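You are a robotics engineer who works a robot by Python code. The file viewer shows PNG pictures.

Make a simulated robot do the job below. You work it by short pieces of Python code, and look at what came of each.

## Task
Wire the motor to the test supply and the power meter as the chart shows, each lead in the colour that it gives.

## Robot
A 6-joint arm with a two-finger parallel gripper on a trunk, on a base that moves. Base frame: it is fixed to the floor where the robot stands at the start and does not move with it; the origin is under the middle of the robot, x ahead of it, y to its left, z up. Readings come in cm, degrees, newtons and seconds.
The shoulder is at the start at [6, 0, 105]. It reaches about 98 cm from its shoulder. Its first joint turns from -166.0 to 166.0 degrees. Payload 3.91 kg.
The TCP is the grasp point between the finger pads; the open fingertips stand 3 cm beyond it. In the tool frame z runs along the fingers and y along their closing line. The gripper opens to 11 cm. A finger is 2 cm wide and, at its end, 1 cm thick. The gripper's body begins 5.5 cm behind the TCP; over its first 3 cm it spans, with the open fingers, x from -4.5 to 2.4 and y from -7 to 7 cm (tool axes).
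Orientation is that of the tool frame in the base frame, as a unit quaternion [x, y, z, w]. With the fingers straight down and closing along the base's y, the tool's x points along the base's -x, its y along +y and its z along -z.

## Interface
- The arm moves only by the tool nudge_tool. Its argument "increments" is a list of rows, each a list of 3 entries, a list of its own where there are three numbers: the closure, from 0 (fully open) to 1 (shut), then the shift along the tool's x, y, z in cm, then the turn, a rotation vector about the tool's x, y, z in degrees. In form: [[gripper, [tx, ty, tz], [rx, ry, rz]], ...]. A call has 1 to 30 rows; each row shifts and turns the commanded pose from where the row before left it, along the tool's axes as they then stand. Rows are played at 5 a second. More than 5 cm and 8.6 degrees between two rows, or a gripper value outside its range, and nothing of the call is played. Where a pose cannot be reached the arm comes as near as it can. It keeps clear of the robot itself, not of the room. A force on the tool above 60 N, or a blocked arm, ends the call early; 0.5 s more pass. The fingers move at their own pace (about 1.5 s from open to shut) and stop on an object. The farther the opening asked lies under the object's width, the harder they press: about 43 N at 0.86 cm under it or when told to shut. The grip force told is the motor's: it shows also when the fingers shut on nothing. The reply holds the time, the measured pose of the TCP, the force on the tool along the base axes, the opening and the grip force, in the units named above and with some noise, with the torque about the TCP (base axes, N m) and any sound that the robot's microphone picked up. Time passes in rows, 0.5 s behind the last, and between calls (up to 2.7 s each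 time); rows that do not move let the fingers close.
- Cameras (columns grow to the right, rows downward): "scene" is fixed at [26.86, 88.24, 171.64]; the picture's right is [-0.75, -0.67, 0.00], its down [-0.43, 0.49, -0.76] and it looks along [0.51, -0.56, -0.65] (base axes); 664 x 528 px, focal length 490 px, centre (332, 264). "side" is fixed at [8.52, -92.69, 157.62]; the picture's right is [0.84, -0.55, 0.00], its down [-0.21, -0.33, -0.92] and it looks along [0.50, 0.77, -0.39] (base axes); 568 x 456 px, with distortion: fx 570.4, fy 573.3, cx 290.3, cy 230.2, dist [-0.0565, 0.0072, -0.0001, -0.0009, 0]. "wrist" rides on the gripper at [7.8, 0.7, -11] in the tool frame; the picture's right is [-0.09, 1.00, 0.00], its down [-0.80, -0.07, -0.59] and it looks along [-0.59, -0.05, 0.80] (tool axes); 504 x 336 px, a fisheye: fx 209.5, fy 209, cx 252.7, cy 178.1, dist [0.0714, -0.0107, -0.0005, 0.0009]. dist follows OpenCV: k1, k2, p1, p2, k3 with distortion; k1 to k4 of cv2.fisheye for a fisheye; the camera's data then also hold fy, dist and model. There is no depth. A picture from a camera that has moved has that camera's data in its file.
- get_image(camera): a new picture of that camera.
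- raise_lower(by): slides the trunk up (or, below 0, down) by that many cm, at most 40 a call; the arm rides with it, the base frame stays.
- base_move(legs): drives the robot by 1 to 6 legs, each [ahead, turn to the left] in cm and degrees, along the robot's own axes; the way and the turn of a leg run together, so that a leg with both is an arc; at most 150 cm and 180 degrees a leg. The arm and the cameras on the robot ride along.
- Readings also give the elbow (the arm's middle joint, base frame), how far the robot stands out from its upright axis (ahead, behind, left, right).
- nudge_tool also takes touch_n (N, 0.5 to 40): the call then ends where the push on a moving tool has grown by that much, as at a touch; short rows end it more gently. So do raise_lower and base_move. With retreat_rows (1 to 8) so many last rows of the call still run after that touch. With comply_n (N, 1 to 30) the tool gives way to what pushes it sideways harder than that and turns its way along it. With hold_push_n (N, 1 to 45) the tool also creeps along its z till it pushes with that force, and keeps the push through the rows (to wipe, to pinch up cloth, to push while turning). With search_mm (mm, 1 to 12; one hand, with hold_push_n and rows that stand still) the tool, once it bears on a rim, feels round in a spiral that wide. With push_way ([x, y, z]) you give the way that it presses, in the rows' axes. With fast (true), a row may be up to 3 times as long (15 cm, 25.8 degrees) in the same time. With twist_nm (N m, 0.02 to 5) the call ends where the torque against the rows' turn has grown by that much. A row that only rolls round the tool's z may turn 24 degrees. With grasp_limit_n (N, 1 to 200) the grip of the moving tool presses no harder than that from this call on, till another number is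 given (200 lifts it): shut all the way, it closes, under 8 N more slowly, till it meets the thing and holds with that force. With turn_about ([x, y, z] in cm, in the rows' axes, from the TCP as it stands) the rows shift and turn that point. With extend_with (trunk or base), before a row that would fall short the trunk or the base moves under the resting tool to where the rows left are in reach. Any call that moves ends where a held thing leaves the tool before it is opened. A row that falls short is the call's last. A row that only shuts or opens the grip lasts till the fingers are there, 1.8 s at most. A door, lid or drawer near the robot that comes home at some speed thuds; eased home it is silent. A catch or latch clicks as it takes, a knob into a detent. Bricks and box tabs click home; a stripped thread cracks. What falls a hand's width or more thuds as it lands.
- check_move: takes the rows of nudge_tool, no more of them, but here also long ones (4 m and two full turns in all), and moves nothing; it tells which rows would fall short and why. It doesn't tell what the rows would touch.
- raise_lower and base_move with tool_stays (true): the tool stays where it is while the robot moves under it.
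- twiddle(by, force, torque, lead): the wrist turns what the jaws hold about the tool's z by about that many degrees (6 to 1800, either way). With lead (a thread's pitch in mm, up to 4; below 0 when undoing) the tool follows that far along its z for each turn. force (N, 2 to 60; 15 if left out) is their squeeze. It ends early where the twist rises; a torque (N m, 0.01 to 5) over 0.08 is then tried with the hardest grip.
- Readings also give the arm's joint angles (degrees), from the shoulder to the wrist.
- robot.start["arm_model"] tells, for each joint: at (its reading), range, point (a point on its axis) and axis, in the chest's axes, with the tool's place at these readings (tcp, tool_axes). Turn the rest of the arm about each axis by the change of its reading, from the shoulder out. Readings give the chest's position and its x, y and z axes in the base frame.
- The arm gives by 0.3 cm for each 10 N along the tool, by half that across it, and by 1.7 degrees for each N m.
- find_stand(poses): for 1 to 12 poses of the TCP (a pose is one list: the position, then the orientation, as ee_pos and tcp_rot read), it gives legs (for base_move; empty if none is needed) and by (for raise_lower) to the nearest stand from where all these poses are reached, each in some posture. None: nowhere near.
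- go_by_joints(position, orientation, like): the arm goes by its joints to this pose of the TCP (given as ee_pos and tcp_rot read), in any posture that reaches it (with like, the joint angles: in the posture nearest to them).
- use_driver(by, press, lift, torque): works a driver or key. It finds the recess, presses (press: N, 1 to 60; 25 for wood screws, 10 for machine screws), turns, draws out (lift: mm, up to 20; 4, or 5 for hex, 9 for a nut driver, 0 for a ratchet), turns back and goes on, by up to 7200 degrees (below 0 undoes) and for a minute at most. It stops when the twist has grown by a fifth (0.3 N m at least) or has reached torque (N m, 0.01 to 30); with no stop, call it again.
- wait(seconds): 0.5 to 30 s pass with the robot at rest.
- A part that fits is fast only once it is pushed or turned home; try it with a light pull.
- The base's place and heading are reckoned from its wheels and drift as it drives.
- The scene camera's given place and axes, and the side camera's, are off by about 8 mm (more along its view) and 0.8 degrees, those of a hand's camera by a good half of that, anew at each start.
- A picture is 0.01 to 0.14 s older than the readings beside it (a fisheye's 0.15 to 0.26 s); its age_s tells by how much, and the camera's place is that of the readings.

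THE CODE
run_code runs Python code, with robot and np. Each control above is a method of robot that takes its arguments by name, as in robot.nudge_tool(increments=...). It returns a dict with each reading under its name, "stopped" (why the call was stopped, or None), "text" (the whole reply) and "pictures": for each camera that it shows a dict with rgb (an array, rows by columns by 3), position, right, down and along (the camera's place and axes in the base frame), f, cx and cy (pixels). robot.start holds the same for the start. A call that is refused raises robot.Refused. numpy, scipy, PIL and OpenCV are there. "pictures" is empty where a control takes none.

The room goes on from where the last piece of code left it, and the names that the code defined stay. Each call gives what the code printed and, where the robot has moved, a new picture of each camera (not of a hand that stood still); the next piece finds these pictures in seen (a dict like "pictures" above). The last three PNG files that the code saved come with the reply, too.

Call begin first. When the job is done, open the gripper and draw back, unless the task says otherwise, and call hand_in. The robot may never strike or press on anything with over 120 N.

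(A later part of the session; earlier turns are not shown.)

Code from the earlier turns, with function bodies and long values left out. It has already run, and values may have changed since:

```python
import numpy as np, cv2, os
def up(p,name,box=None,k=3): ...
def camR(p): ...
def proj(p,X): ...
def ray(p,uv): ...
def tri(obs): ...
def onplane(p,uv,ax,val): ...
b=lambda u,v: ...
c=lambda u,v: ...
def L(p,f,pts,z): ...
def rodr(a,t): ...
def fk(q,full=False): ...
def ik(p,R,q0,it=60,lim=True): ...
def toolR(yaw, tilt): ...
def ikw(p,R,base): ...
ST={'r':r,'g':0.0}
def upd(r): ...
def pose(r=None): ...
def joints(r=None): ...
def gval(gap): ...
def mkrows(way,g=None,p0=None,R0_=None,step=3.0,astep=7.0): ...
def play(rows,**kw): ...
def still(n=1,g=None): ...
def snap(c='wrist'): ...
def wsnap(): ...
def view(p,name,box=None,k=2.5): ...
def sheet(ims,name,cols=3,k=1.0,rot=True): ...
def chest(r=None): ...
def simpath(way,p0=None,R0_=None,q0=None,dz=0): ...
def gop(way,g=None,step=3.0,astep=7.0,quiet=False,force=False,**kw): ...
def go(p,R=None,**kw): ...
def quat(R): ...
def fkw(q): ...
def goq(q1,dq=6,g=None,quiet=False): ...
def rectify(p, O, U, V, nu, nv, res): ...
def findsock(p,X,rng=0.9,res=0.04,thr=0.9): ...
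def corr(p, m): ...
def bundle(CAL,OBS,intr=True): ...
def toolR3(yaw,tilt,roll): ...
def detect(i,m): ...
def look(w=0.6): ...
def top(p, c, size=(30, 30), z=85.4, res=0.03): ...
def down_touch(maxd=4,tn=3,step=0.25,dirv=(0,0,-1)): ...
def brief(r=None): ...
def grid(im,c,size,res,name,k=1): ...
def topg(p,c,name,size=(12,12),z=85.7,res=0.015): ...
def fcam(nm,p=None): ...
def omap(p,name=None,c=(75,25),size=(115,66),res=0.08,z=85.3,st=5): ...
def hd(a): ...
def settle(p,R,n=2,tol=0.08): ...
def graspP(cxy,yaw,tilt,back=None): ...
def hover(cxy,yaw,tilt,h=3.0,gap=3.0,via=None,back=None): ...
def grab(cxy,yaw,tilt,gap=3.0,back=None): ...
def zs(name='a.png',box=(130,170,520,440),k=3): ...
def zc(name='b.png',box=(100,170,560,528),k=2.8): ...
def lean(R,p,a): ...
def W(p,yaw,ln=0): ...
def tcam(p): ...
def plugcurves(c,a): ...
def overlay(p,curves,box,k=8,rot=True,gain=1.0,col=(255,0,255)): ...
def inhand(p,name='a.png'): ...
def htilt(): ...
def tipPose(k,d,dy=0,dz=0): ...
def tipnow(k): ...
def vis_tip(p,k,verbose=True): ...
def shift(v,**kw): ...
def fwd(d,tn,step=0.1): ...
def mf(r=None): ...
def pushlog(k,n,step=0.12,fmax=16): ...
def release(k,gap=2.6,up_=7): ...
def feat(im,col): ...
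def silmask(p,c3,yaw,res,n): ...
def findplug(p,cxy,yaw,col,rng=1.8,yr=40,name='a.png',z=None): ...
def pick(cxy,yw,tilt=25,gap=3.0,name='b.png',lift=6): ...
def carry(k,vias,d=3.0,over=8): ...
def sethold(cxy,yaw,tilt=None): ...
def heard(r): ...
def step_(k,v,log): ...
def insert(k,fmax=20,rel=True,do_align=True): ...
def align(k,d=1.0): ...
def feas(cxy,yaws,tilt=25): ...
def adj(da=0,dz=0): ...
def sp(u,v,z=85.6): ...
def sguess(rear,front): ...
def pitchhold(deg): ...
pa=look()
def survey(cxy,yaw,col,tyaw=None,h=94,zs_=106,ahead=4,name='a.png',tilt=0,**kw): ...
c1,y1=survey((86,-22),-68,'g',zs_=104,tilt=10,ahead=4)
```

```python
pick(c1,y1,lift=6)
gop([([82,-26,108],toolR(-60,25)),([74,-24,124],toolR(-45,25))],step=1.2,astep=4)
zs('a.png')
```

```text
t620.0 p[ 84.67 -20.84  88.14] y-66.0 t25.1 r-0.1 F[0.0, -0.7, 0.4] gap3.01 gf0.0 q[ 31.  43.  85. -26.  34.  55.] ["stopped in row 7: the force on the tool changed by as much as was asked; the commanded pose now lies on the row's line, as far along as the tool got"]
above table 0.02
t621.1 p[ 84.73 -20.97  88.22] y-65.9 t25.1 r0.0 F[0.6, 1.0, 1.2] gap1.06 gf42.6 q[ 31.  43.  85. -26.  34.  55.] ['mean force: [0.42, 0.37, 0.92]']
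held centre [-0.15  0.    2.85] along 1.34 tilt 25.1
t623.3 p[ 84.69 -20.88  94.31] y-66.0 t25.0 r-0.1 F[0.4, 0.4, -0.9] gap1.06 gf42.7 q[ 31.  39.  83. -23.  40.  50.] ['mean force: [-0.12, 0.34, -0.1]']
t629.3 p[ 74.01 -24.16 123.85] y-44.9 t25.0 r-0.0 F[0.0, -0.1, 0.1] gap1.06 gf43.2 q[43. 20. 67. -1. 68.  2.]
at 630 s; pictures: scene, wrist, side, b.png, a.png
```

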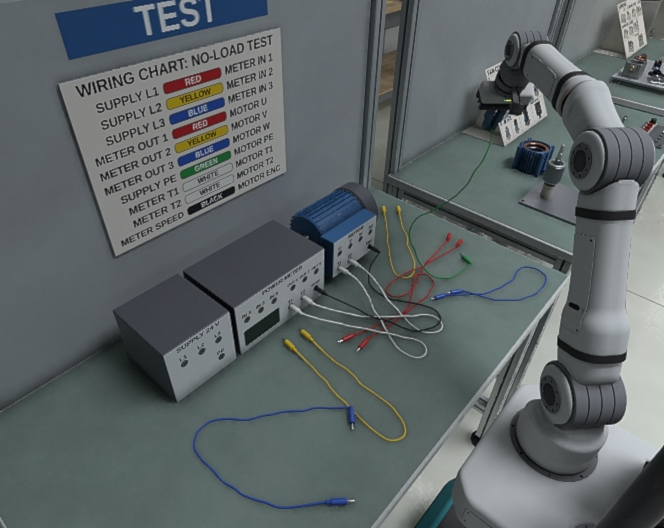

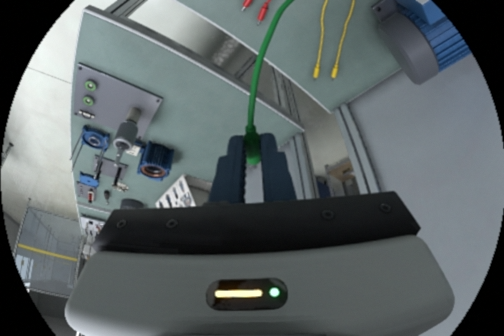

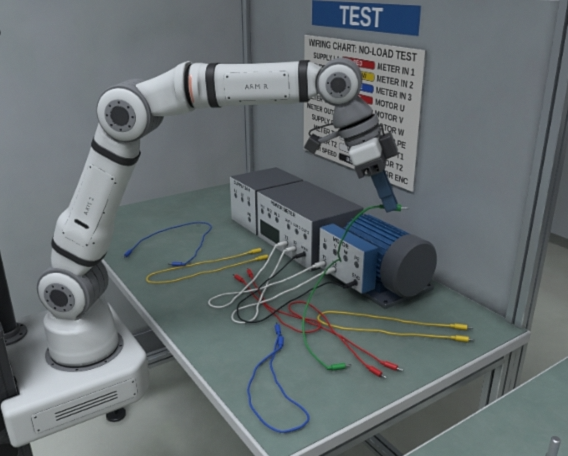

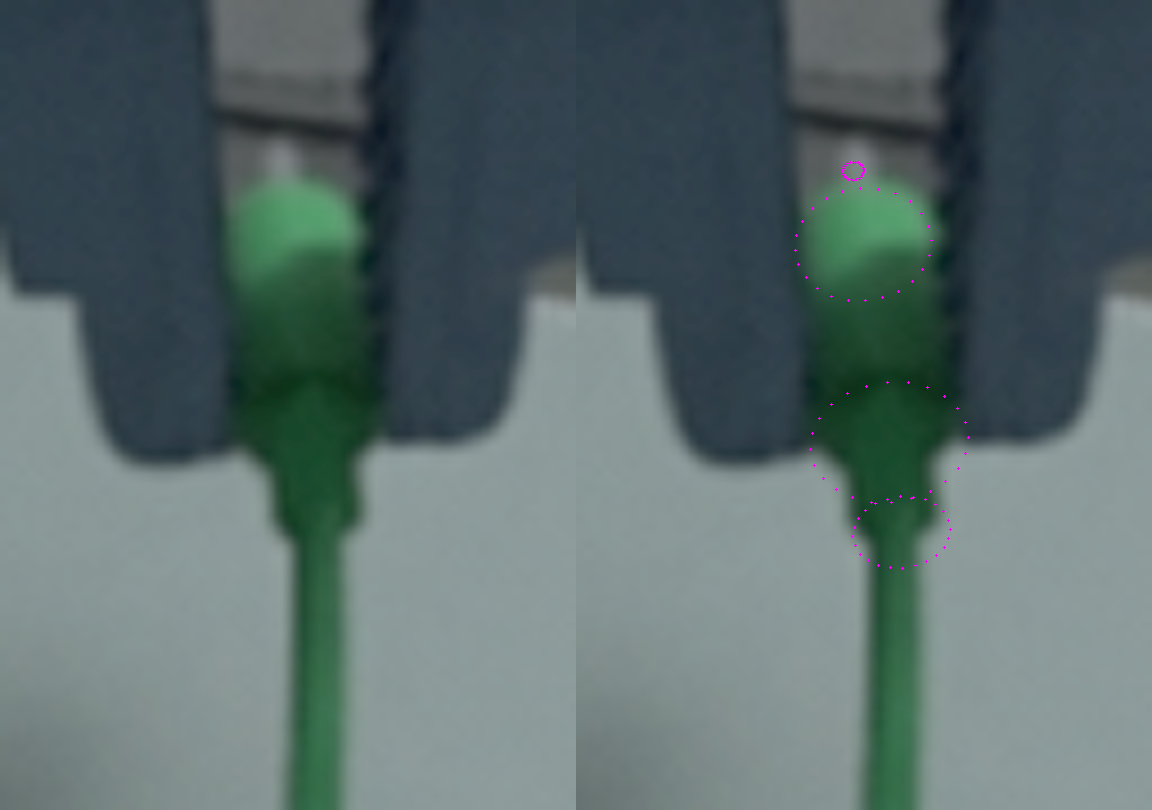

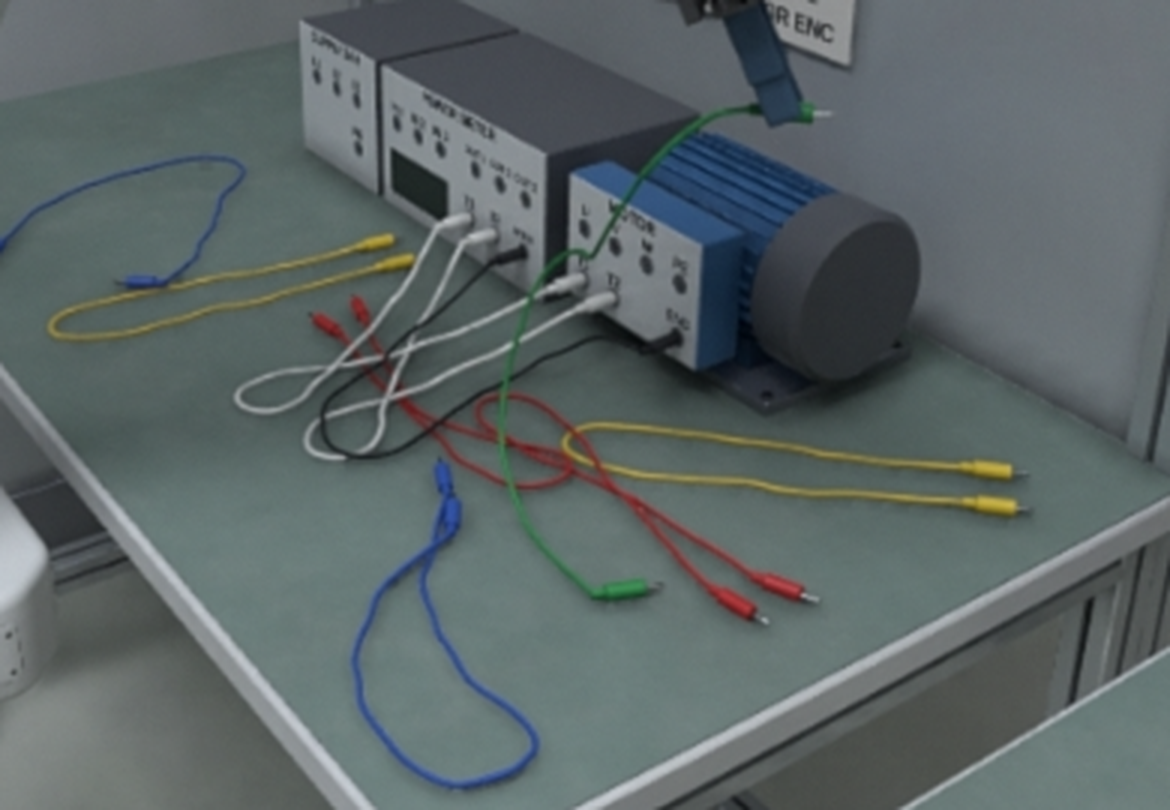

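```python
adj(0.08,0.03)
carry('MPE',[([70,-10,114],toolR(-10,22))],d=2.5,over=6)
ok=insert('MPE')
pa=look(); view(pa,'b.png',(100,0,400,200),3); zs('a.png')
```

```text
t638.0 p[83.09  0.75 97.48] y0.7 t25.2 r0.4 F[-0.7, -0.4, -0.8] gap1.06 gf42.9 q[ 22.  21. 107.  19.  30. -37.] ['mean force: [-0.2, 0.14, -0.45]']
seen [('U', [0.06, -0.05]), ('V', [0.03, -0.07]), ('W', [0.02, -0.08])] tip off [-1.03 -0.04 -0.03]
first [ 0.2  -0.14 -0.02] [-1.3  0.5  1.2] [] stopped=False | 0.27:-4,0,0 | 0.47:-3,2,1 | 0.52:-5,2,0 | 0.65:-6,1,1 | 0.72:-8,1,3 | 0.76:-10,1,1 | 1.16:-8,2,0heard: snap | 1.10:-9,1,2 | 1.11:-13,2,-0
pull 1.10:-10,-1,-0 | 1.11:-4,0,0 | 1.10:-2,-1,0 | 1.11:-0,-0,0 | 1.10:3,-0,1 | 1.11:0,0,1
SEATED MPE 1.11
t661.7 p[ 83.85   0.72 107.68] y0.5 t25.1 r-0.3 F[-0.2, -0.3, 0.5] gap2.66 gf0.2 q[ 21.  16.  98.  12.  43. -28.]
at 662 s; pictures: scene, wrist, side, b.png, a.png
```

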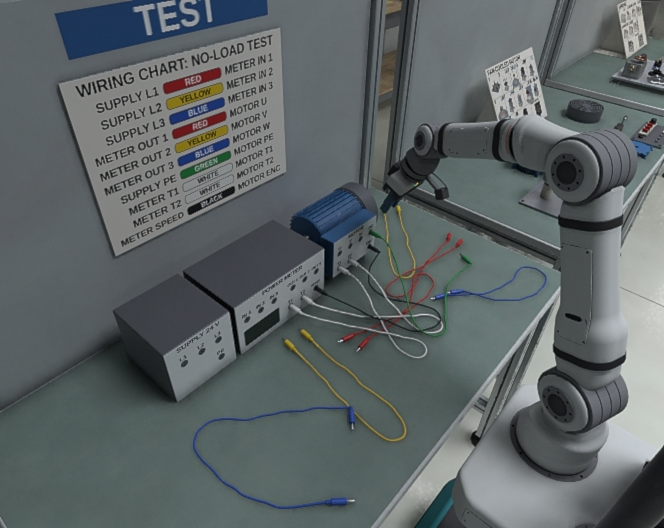

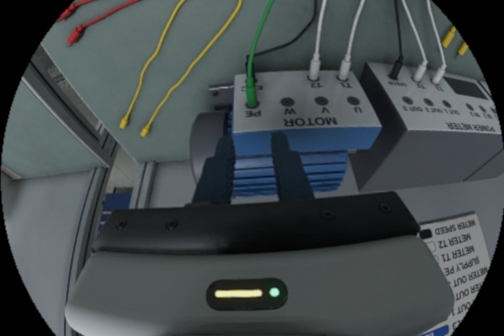

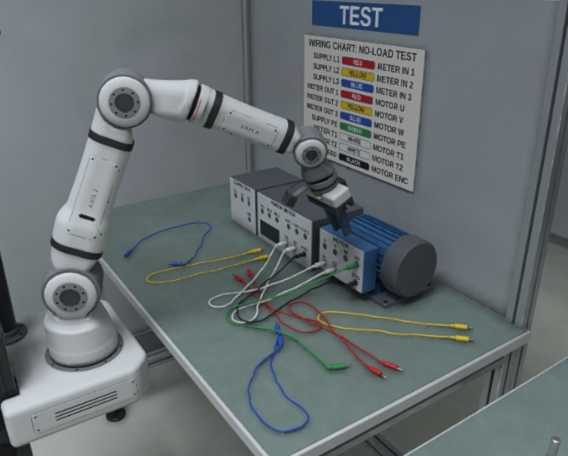

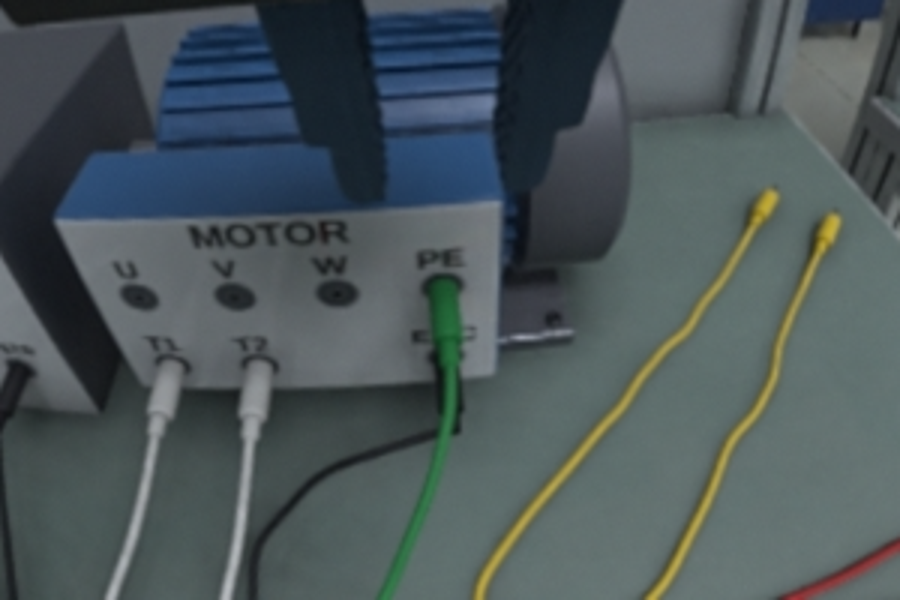

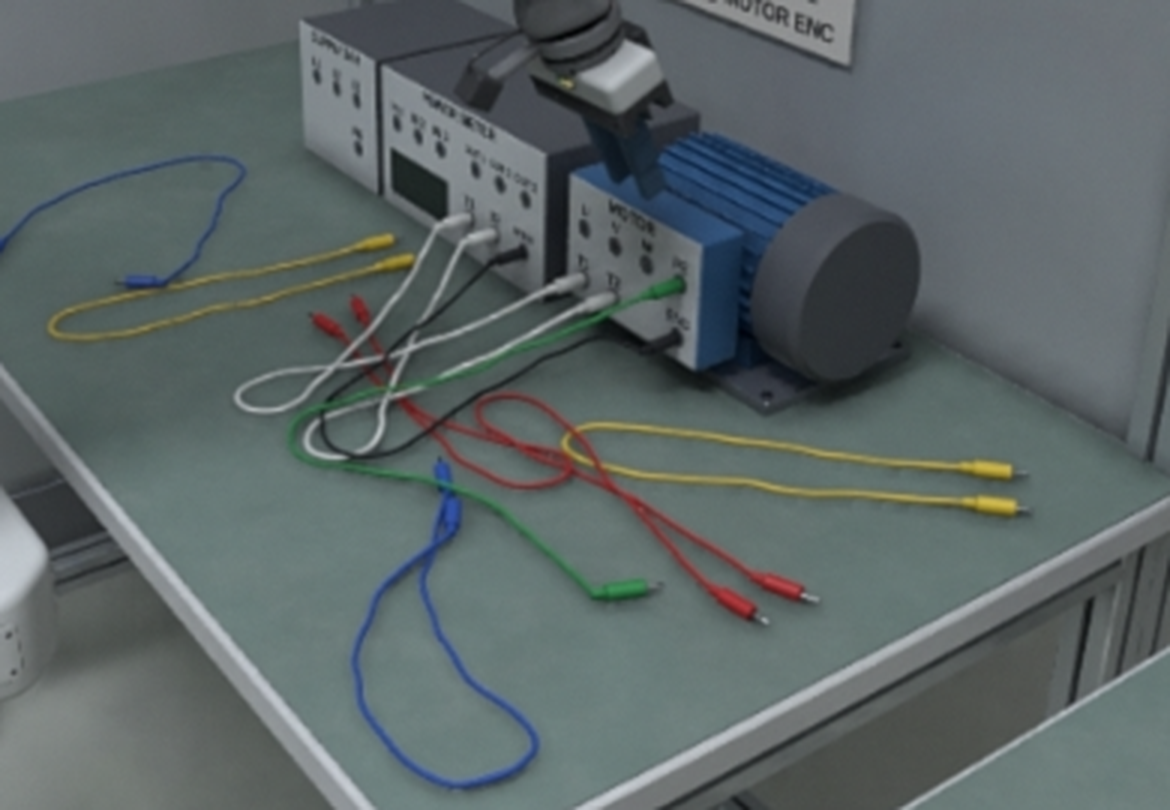

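```python
go([76,-8,108],toolR(0,10),quiet=True)
upd(robot.raise_lower(by=-6,tool_stays=True)); brief()
c1,y1=survey((69.5,-18.8),-20,'g',zs_=104); feas(c1,[y1])
```

```text
t665.1 p[ 76.    -8.14 108.12] y-0.0 t10.0 r0.0 F[-0.7, 0.2, -0.7] gap2.66 gf0.2 q[ 32.  16.  86.   5.  70. -32.] 
t669.1 p[ 73.39 -20.19  94.11] y-19.9 t-0.1 r-0.4 F[-0.5, 0.3, 0.1] gap6.01 gf0.0 q[ 41.  32.  83.  -0.  65. -21.] ['mean force: [0.05, -0.02, 0.0]']
plug [ 69.54 -18.64] yaw -23.0 score 28.8
-23.0 [ 47.  21. 115.  25.  23. -44.] 0.0
at 669 s; pictures: scene, wrist, side, a.png
```

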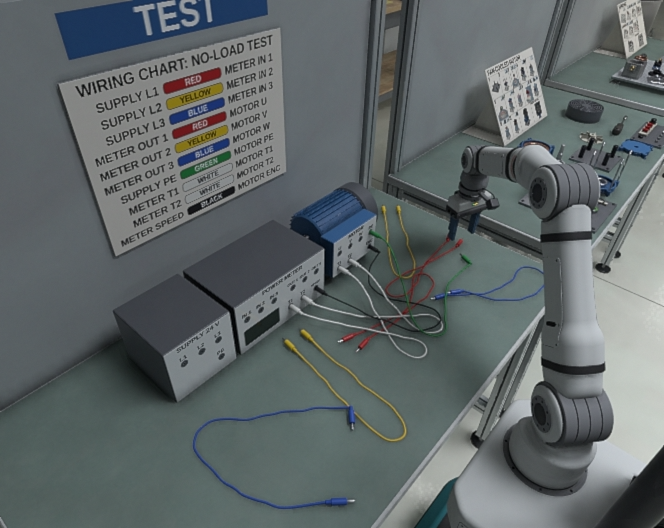

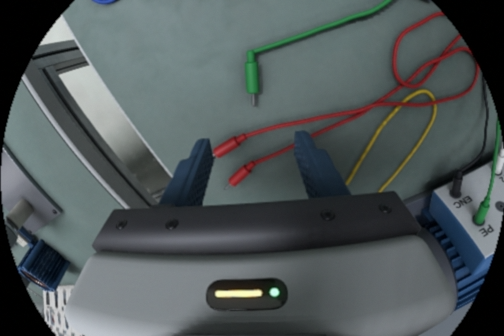

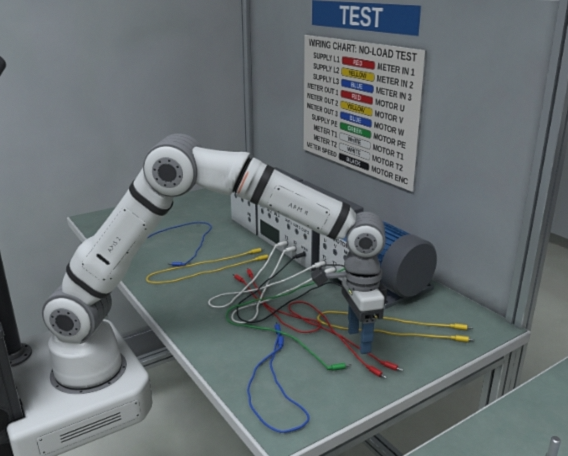

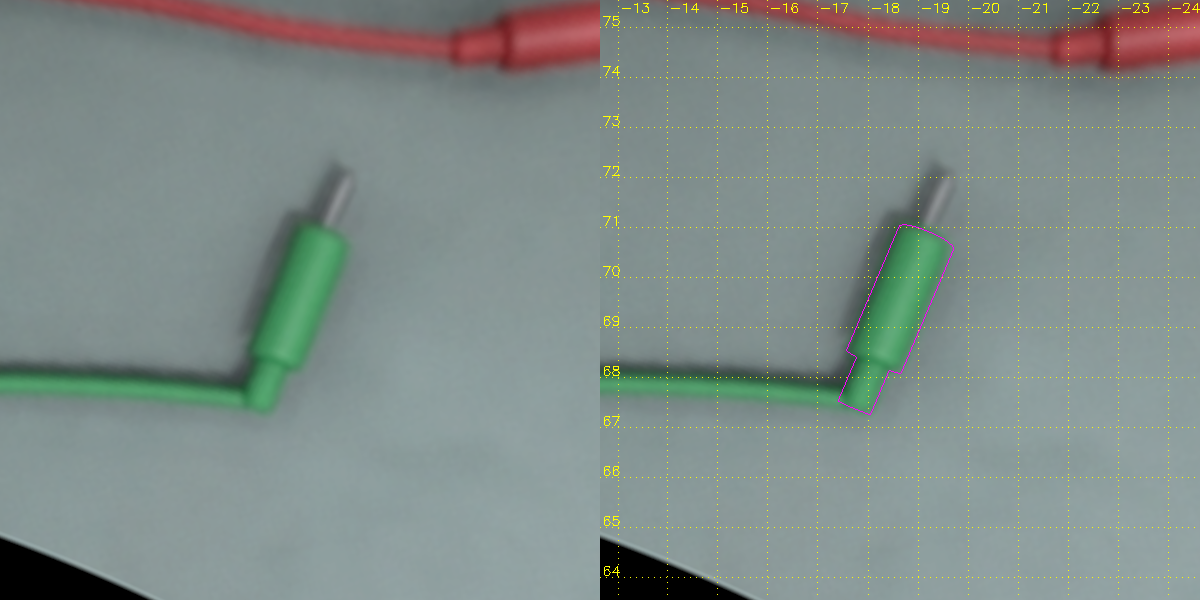

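```python
pick(c1,y1,lift=6)
gop([([66,-12,112],toolR(-10,22)),([66,8,128],toolR(0,22)),([70,34,120],toolR(0,25))],step=1.5,astep=4)
zs('a.png')
```

```text
t674.6 p[ 68.15 -18.18  88.15] y-23.0 t24.8 r-0.3 F[-0.7, 0.1, 0.8] gap3.03 gf0.1 q[ 46.  21. 115.  24.  23. -43.] ["stopped in row 6: the force on the tool changed by as much as was asked; the commanded pose now lies on the row's line, as far along as the tool got"]
above table 0.03
t675.7 p[ 68.16 -18.17  88.16] y-23.0 t24.8 r-0.3 F[1.3, 0.7, 1.2] gap1.02 gf43.1 q[ 46.  21. 115.  24.  23. -43.] ['mean force: [0.25, 0.7, 0.73]']
held centre [-0.26  0.    2.9 ] along 1.45 tilt 24.8
t678.0 p[ 68.23 -18.15  94.14] y-23.0 t24.8 r-0.3 F[-0.2, 0.4, -0.3] gap1.02 gf42.8 q[ 46.  16. 112.  18.  31. -37.] ['mean force: [-0.03, -0.07, -0.06]']
t689.5 p[ 69.95  34.12 120.13] y0.1 t25.0 r0.4 F[-0.6, 0.2, 0.3] gap1.02 gf42.8 q[-24.  -6.  96. -11.  68.  27.]
at 691 s; pictures: scene, wrist, side, b.png, a.png
```

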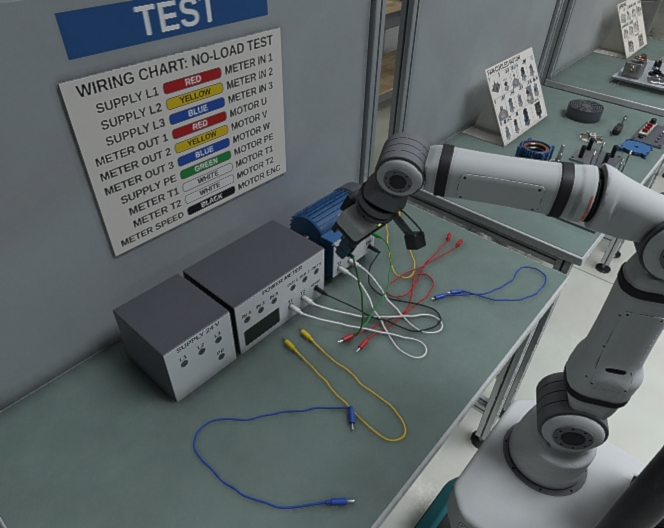

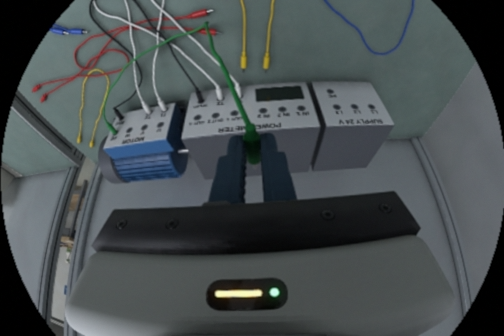

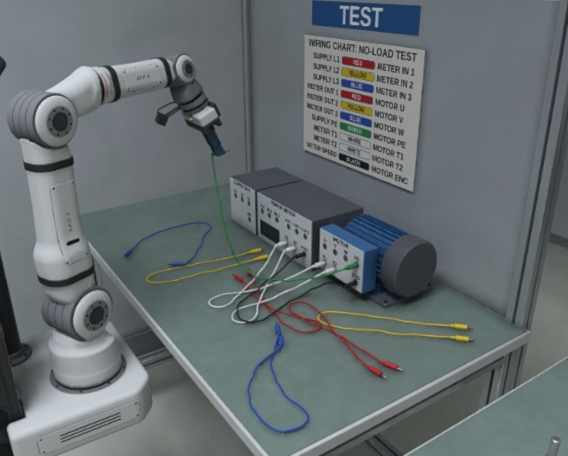

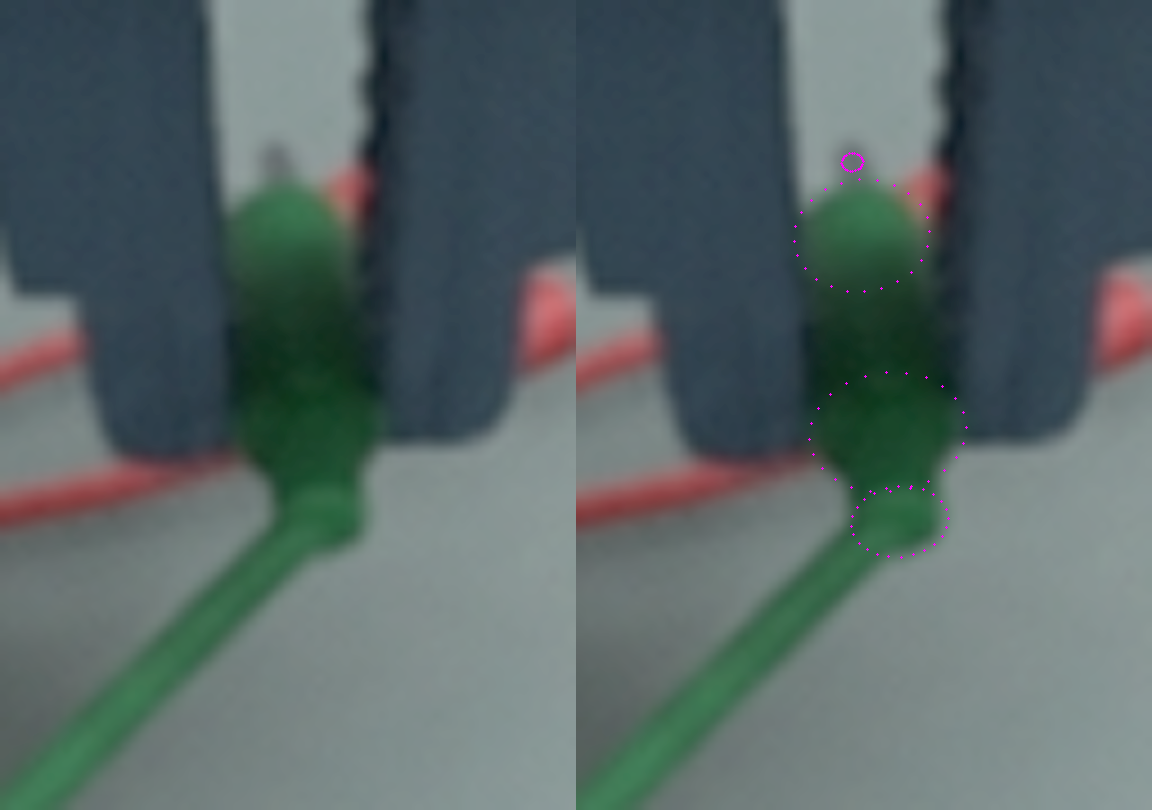

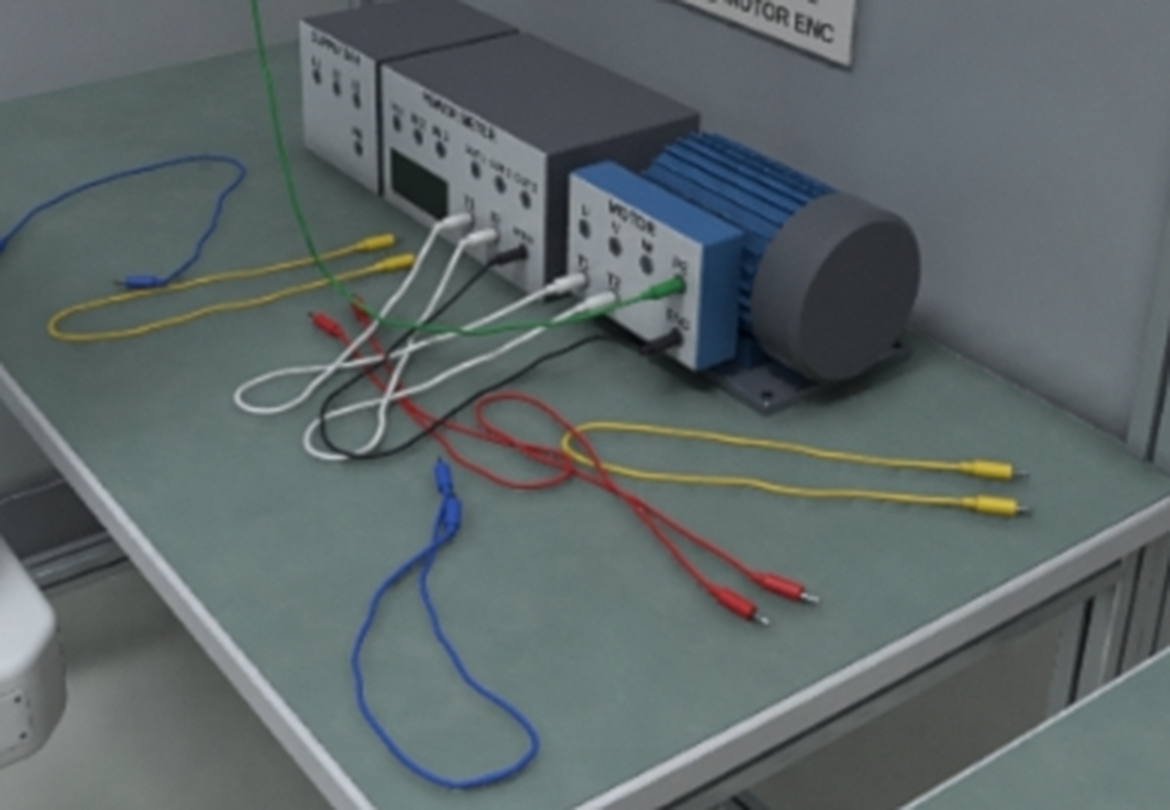

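```python
p,R=tipPose('SPE',2.5)
r=gop([([78,46,106],R),(p+[-1,0,5],R),(p,R)],step=0.6,astep=4,touch_n=5)
if not r['stopped']:
    ok=insert('SPE')
    pa=look(); view(pa,'b.png',(100,0,400,200),3)
zc('a.png')
```

```text
t707.7 p[82.92 51.39 91.59] y0.3 t24.8 r-0.4 F[-0.5, 0.2, 0.0] gap1.02 gf42.9 q[-35.  30.  92. -23.  39.  51.] 
seen [] tip off [-1.    0.03  0.29]
seen [] tip off [-0.97 -0.01 -0.02]
first [ 0.26  0.07 -0.17] [-2.1  2.  -0.9] [] stopped=False | 0.26:-3,2,-0 | 0.61:-2,0,-1 | 0.66:-3,0,-2 | 0.66:-5,0,-0 | 0.80:-6,-0,-0 | 0.78:-9,-0,-0 | 1.00:-9,1,0 | 1.22:-8,1,0heard: snap | 1.20:-10,1,0 | 1.21:-12,1,0
pull 1.20:-10,2,2 | 1.21:-5,1,2 | 1.21:-3,-0,1 | 1.20:-1,0,2 | 1.20:0,0,3 | 1.20:2,1,3 | 1.20:-1,1,3
SEATED SPE 1.21
t732.1 p[ 83.21  51.71 101.84] y0.8 t25.1 r-0.2 F[-0.3, 0.0, 0.6] gap2.64 gf0.1 q[-35.  26.  84. -18.  51.  44.]
at 733 s; pictures: scene, wrist, side, b.png, a.png
```

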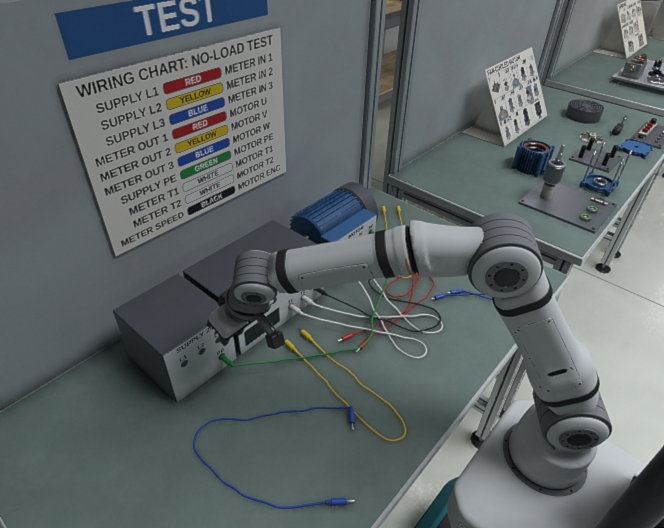

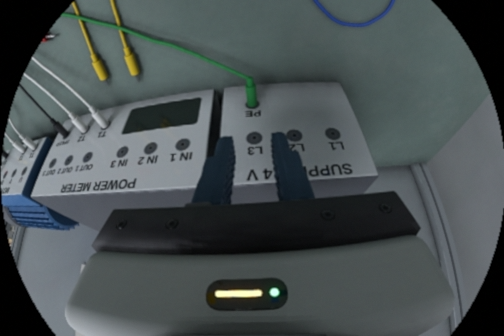

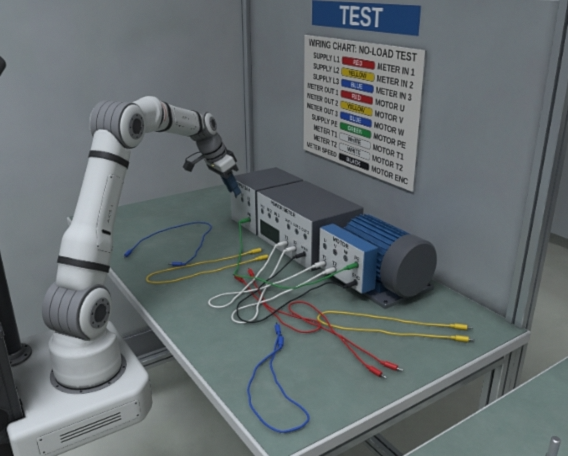

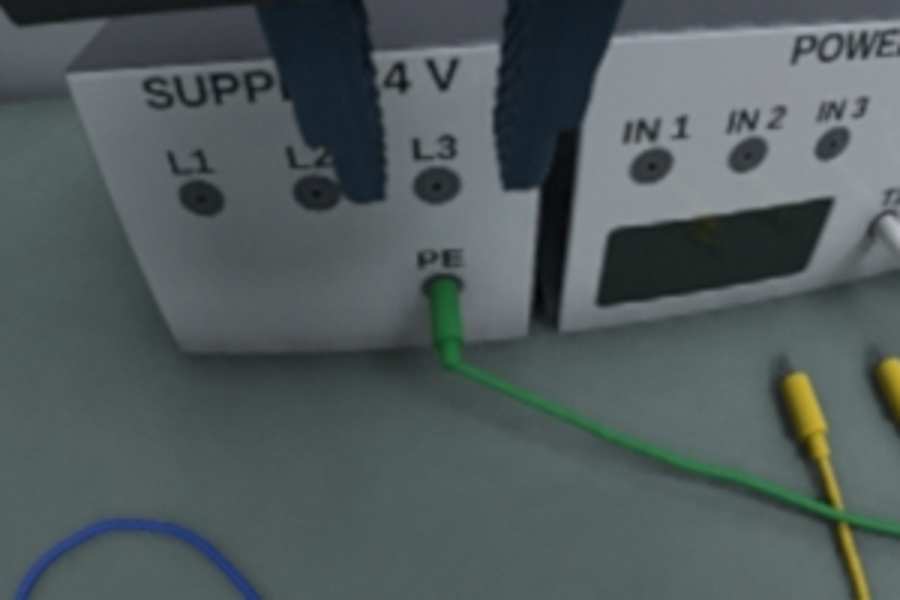

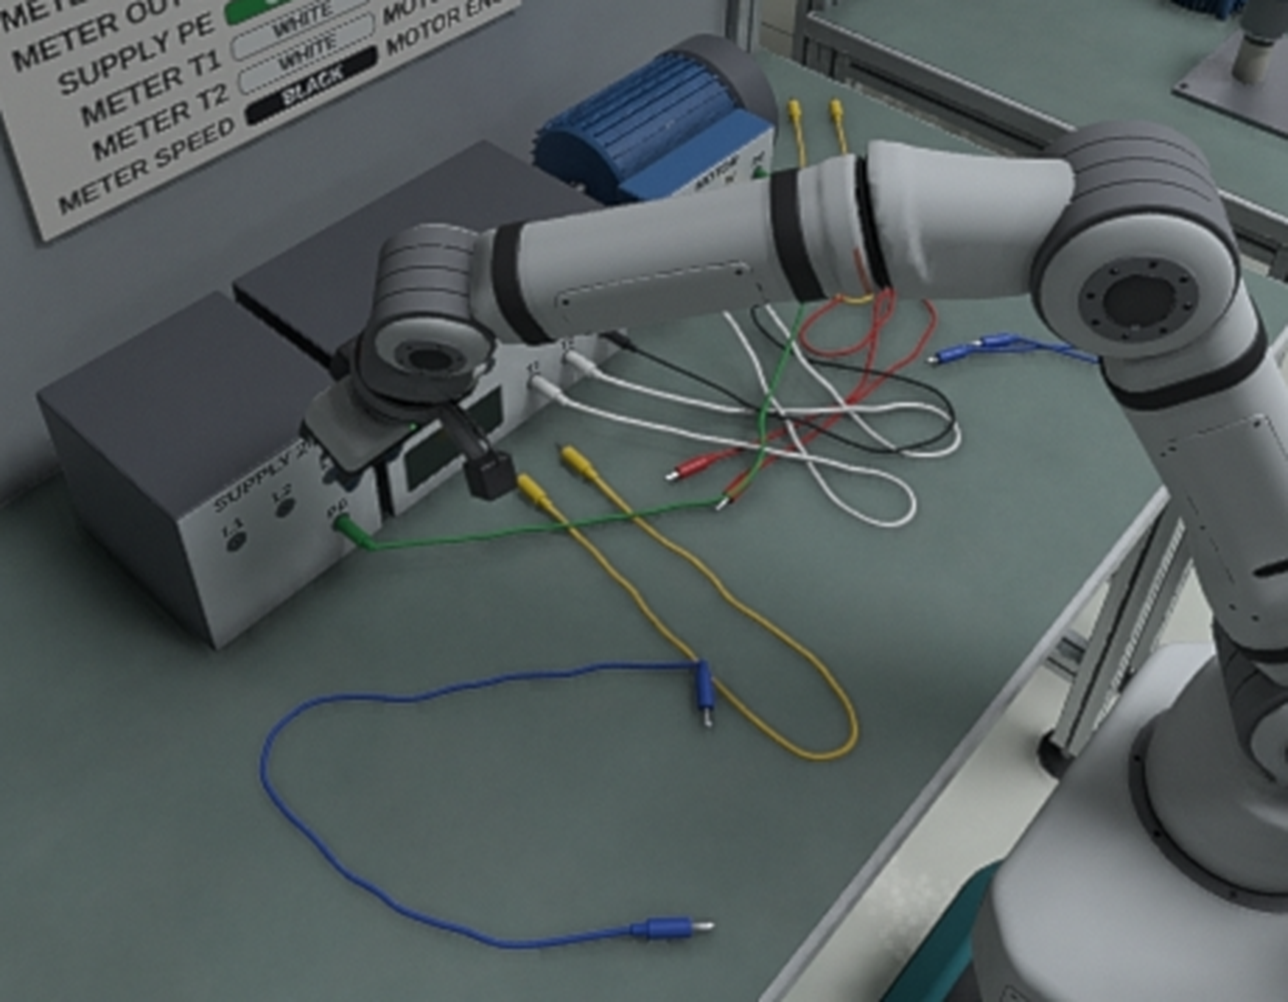

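```python
gop([([78,45,106],toolR(0,10)),([78,30,101],toolR(0,0))],g=0.0); pa=look()
omap(pa,'a.png',(75,30),(44,32),0.033)
gop([([78,30,104],None),([78,-2,104],toolR(0,0))]); pb=look()
omap(pb,'b.png',(73,-3),(50,34),0.037)
```

```text
t735.3 p[ 78.07  29.95 100.86] y0.1 t0.1 r-0.0 F[0.0, 0.1, -0.6] gap10.95 gf0.0 q[-12.  17.  95.   0.  68.  13.] 
t739.0 p[ 77.9   -1.89 104.03] y-0.0 t-0.1 r0.2 F[-0.9, -1.1, 0.4] gap10.95 gf0.1 q[ 23.  20.  86.   0.  74. -22.]
at 740 s; pictures: scene, wrist, side, a.png, b.png
```

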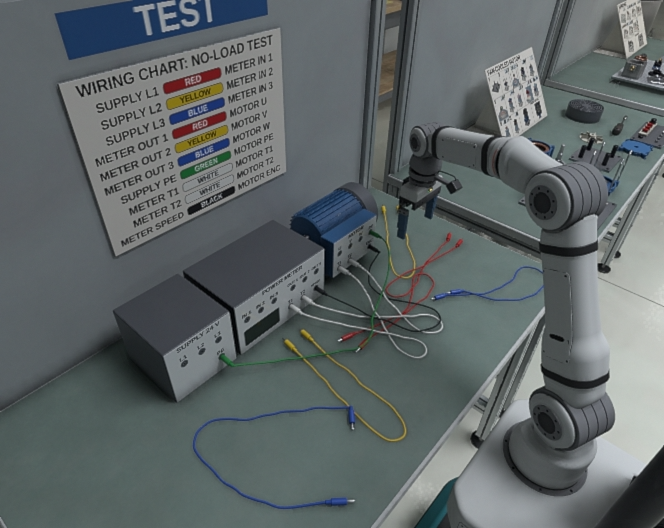

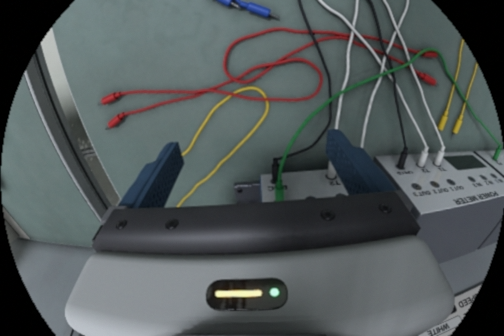

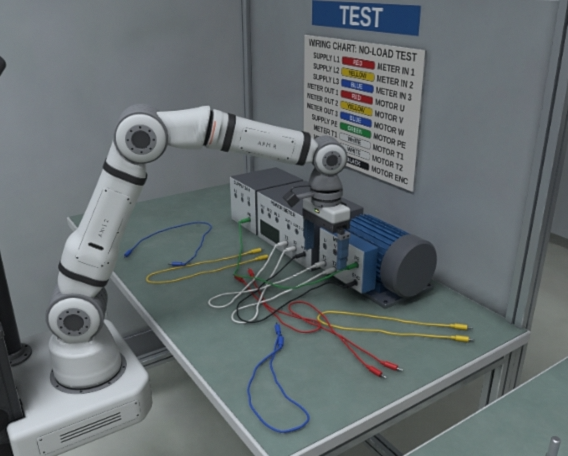

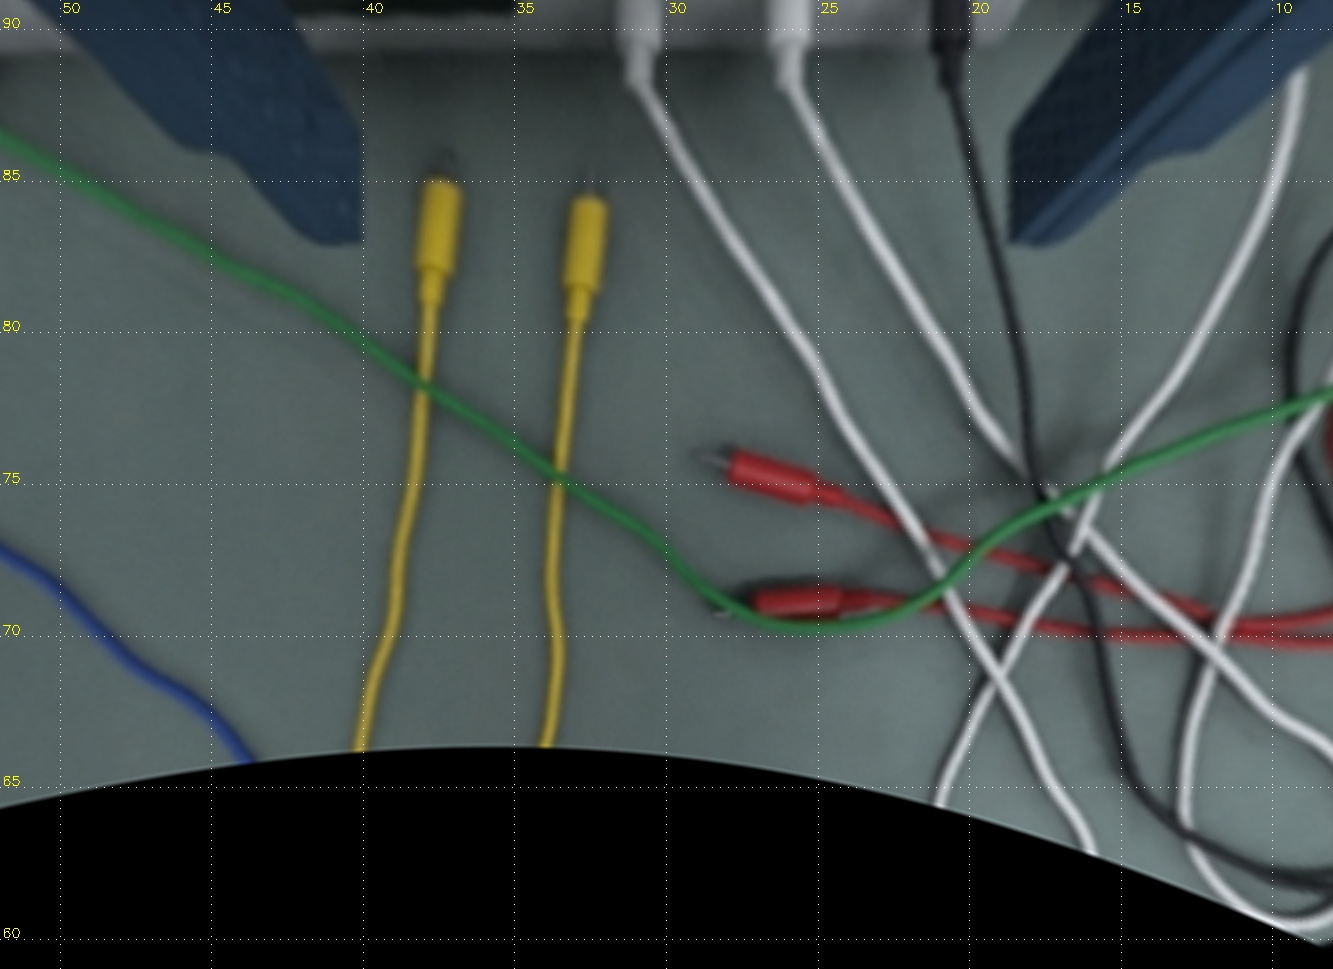

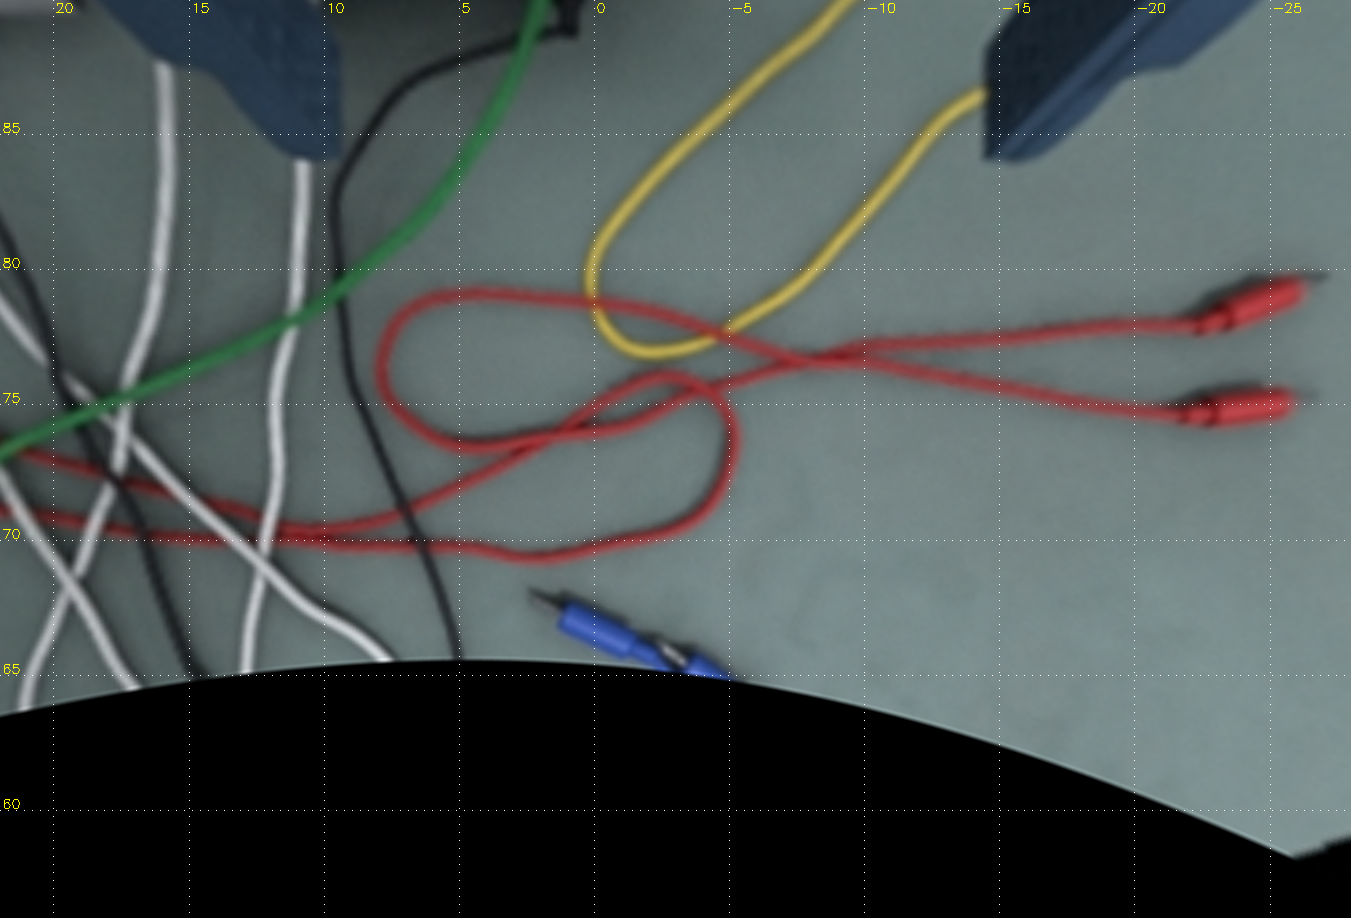

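```python
gop([([76,30,106],toolR(0,0))],quiet=True)
c1,y1=survey((83.15,37.4),-4,'y',tyaw=0,ahead=-1,h=95,zs_=104)
c2,y2=findplug(ST['pic'],(82.7,32.6),-4,'y',name='c.png')
```

```text
t745.8 p[81.97 37.2  94.74] y0.0 t-0.2 r-0.1 F[0.3, 0.6, -0.1] gap6.02 gf0.1 q[-19.  28.  88.   0.  64.  19.] ['mean force: [0.19, -0.06, 0.07]']
plug [83.19 37.36] yaw -6.0 score 46.8
plug [82.58 32.56] yaw -7.0 score 45.1
at 746 s; pictures: scene, wrist, side, a.png, c.png
```

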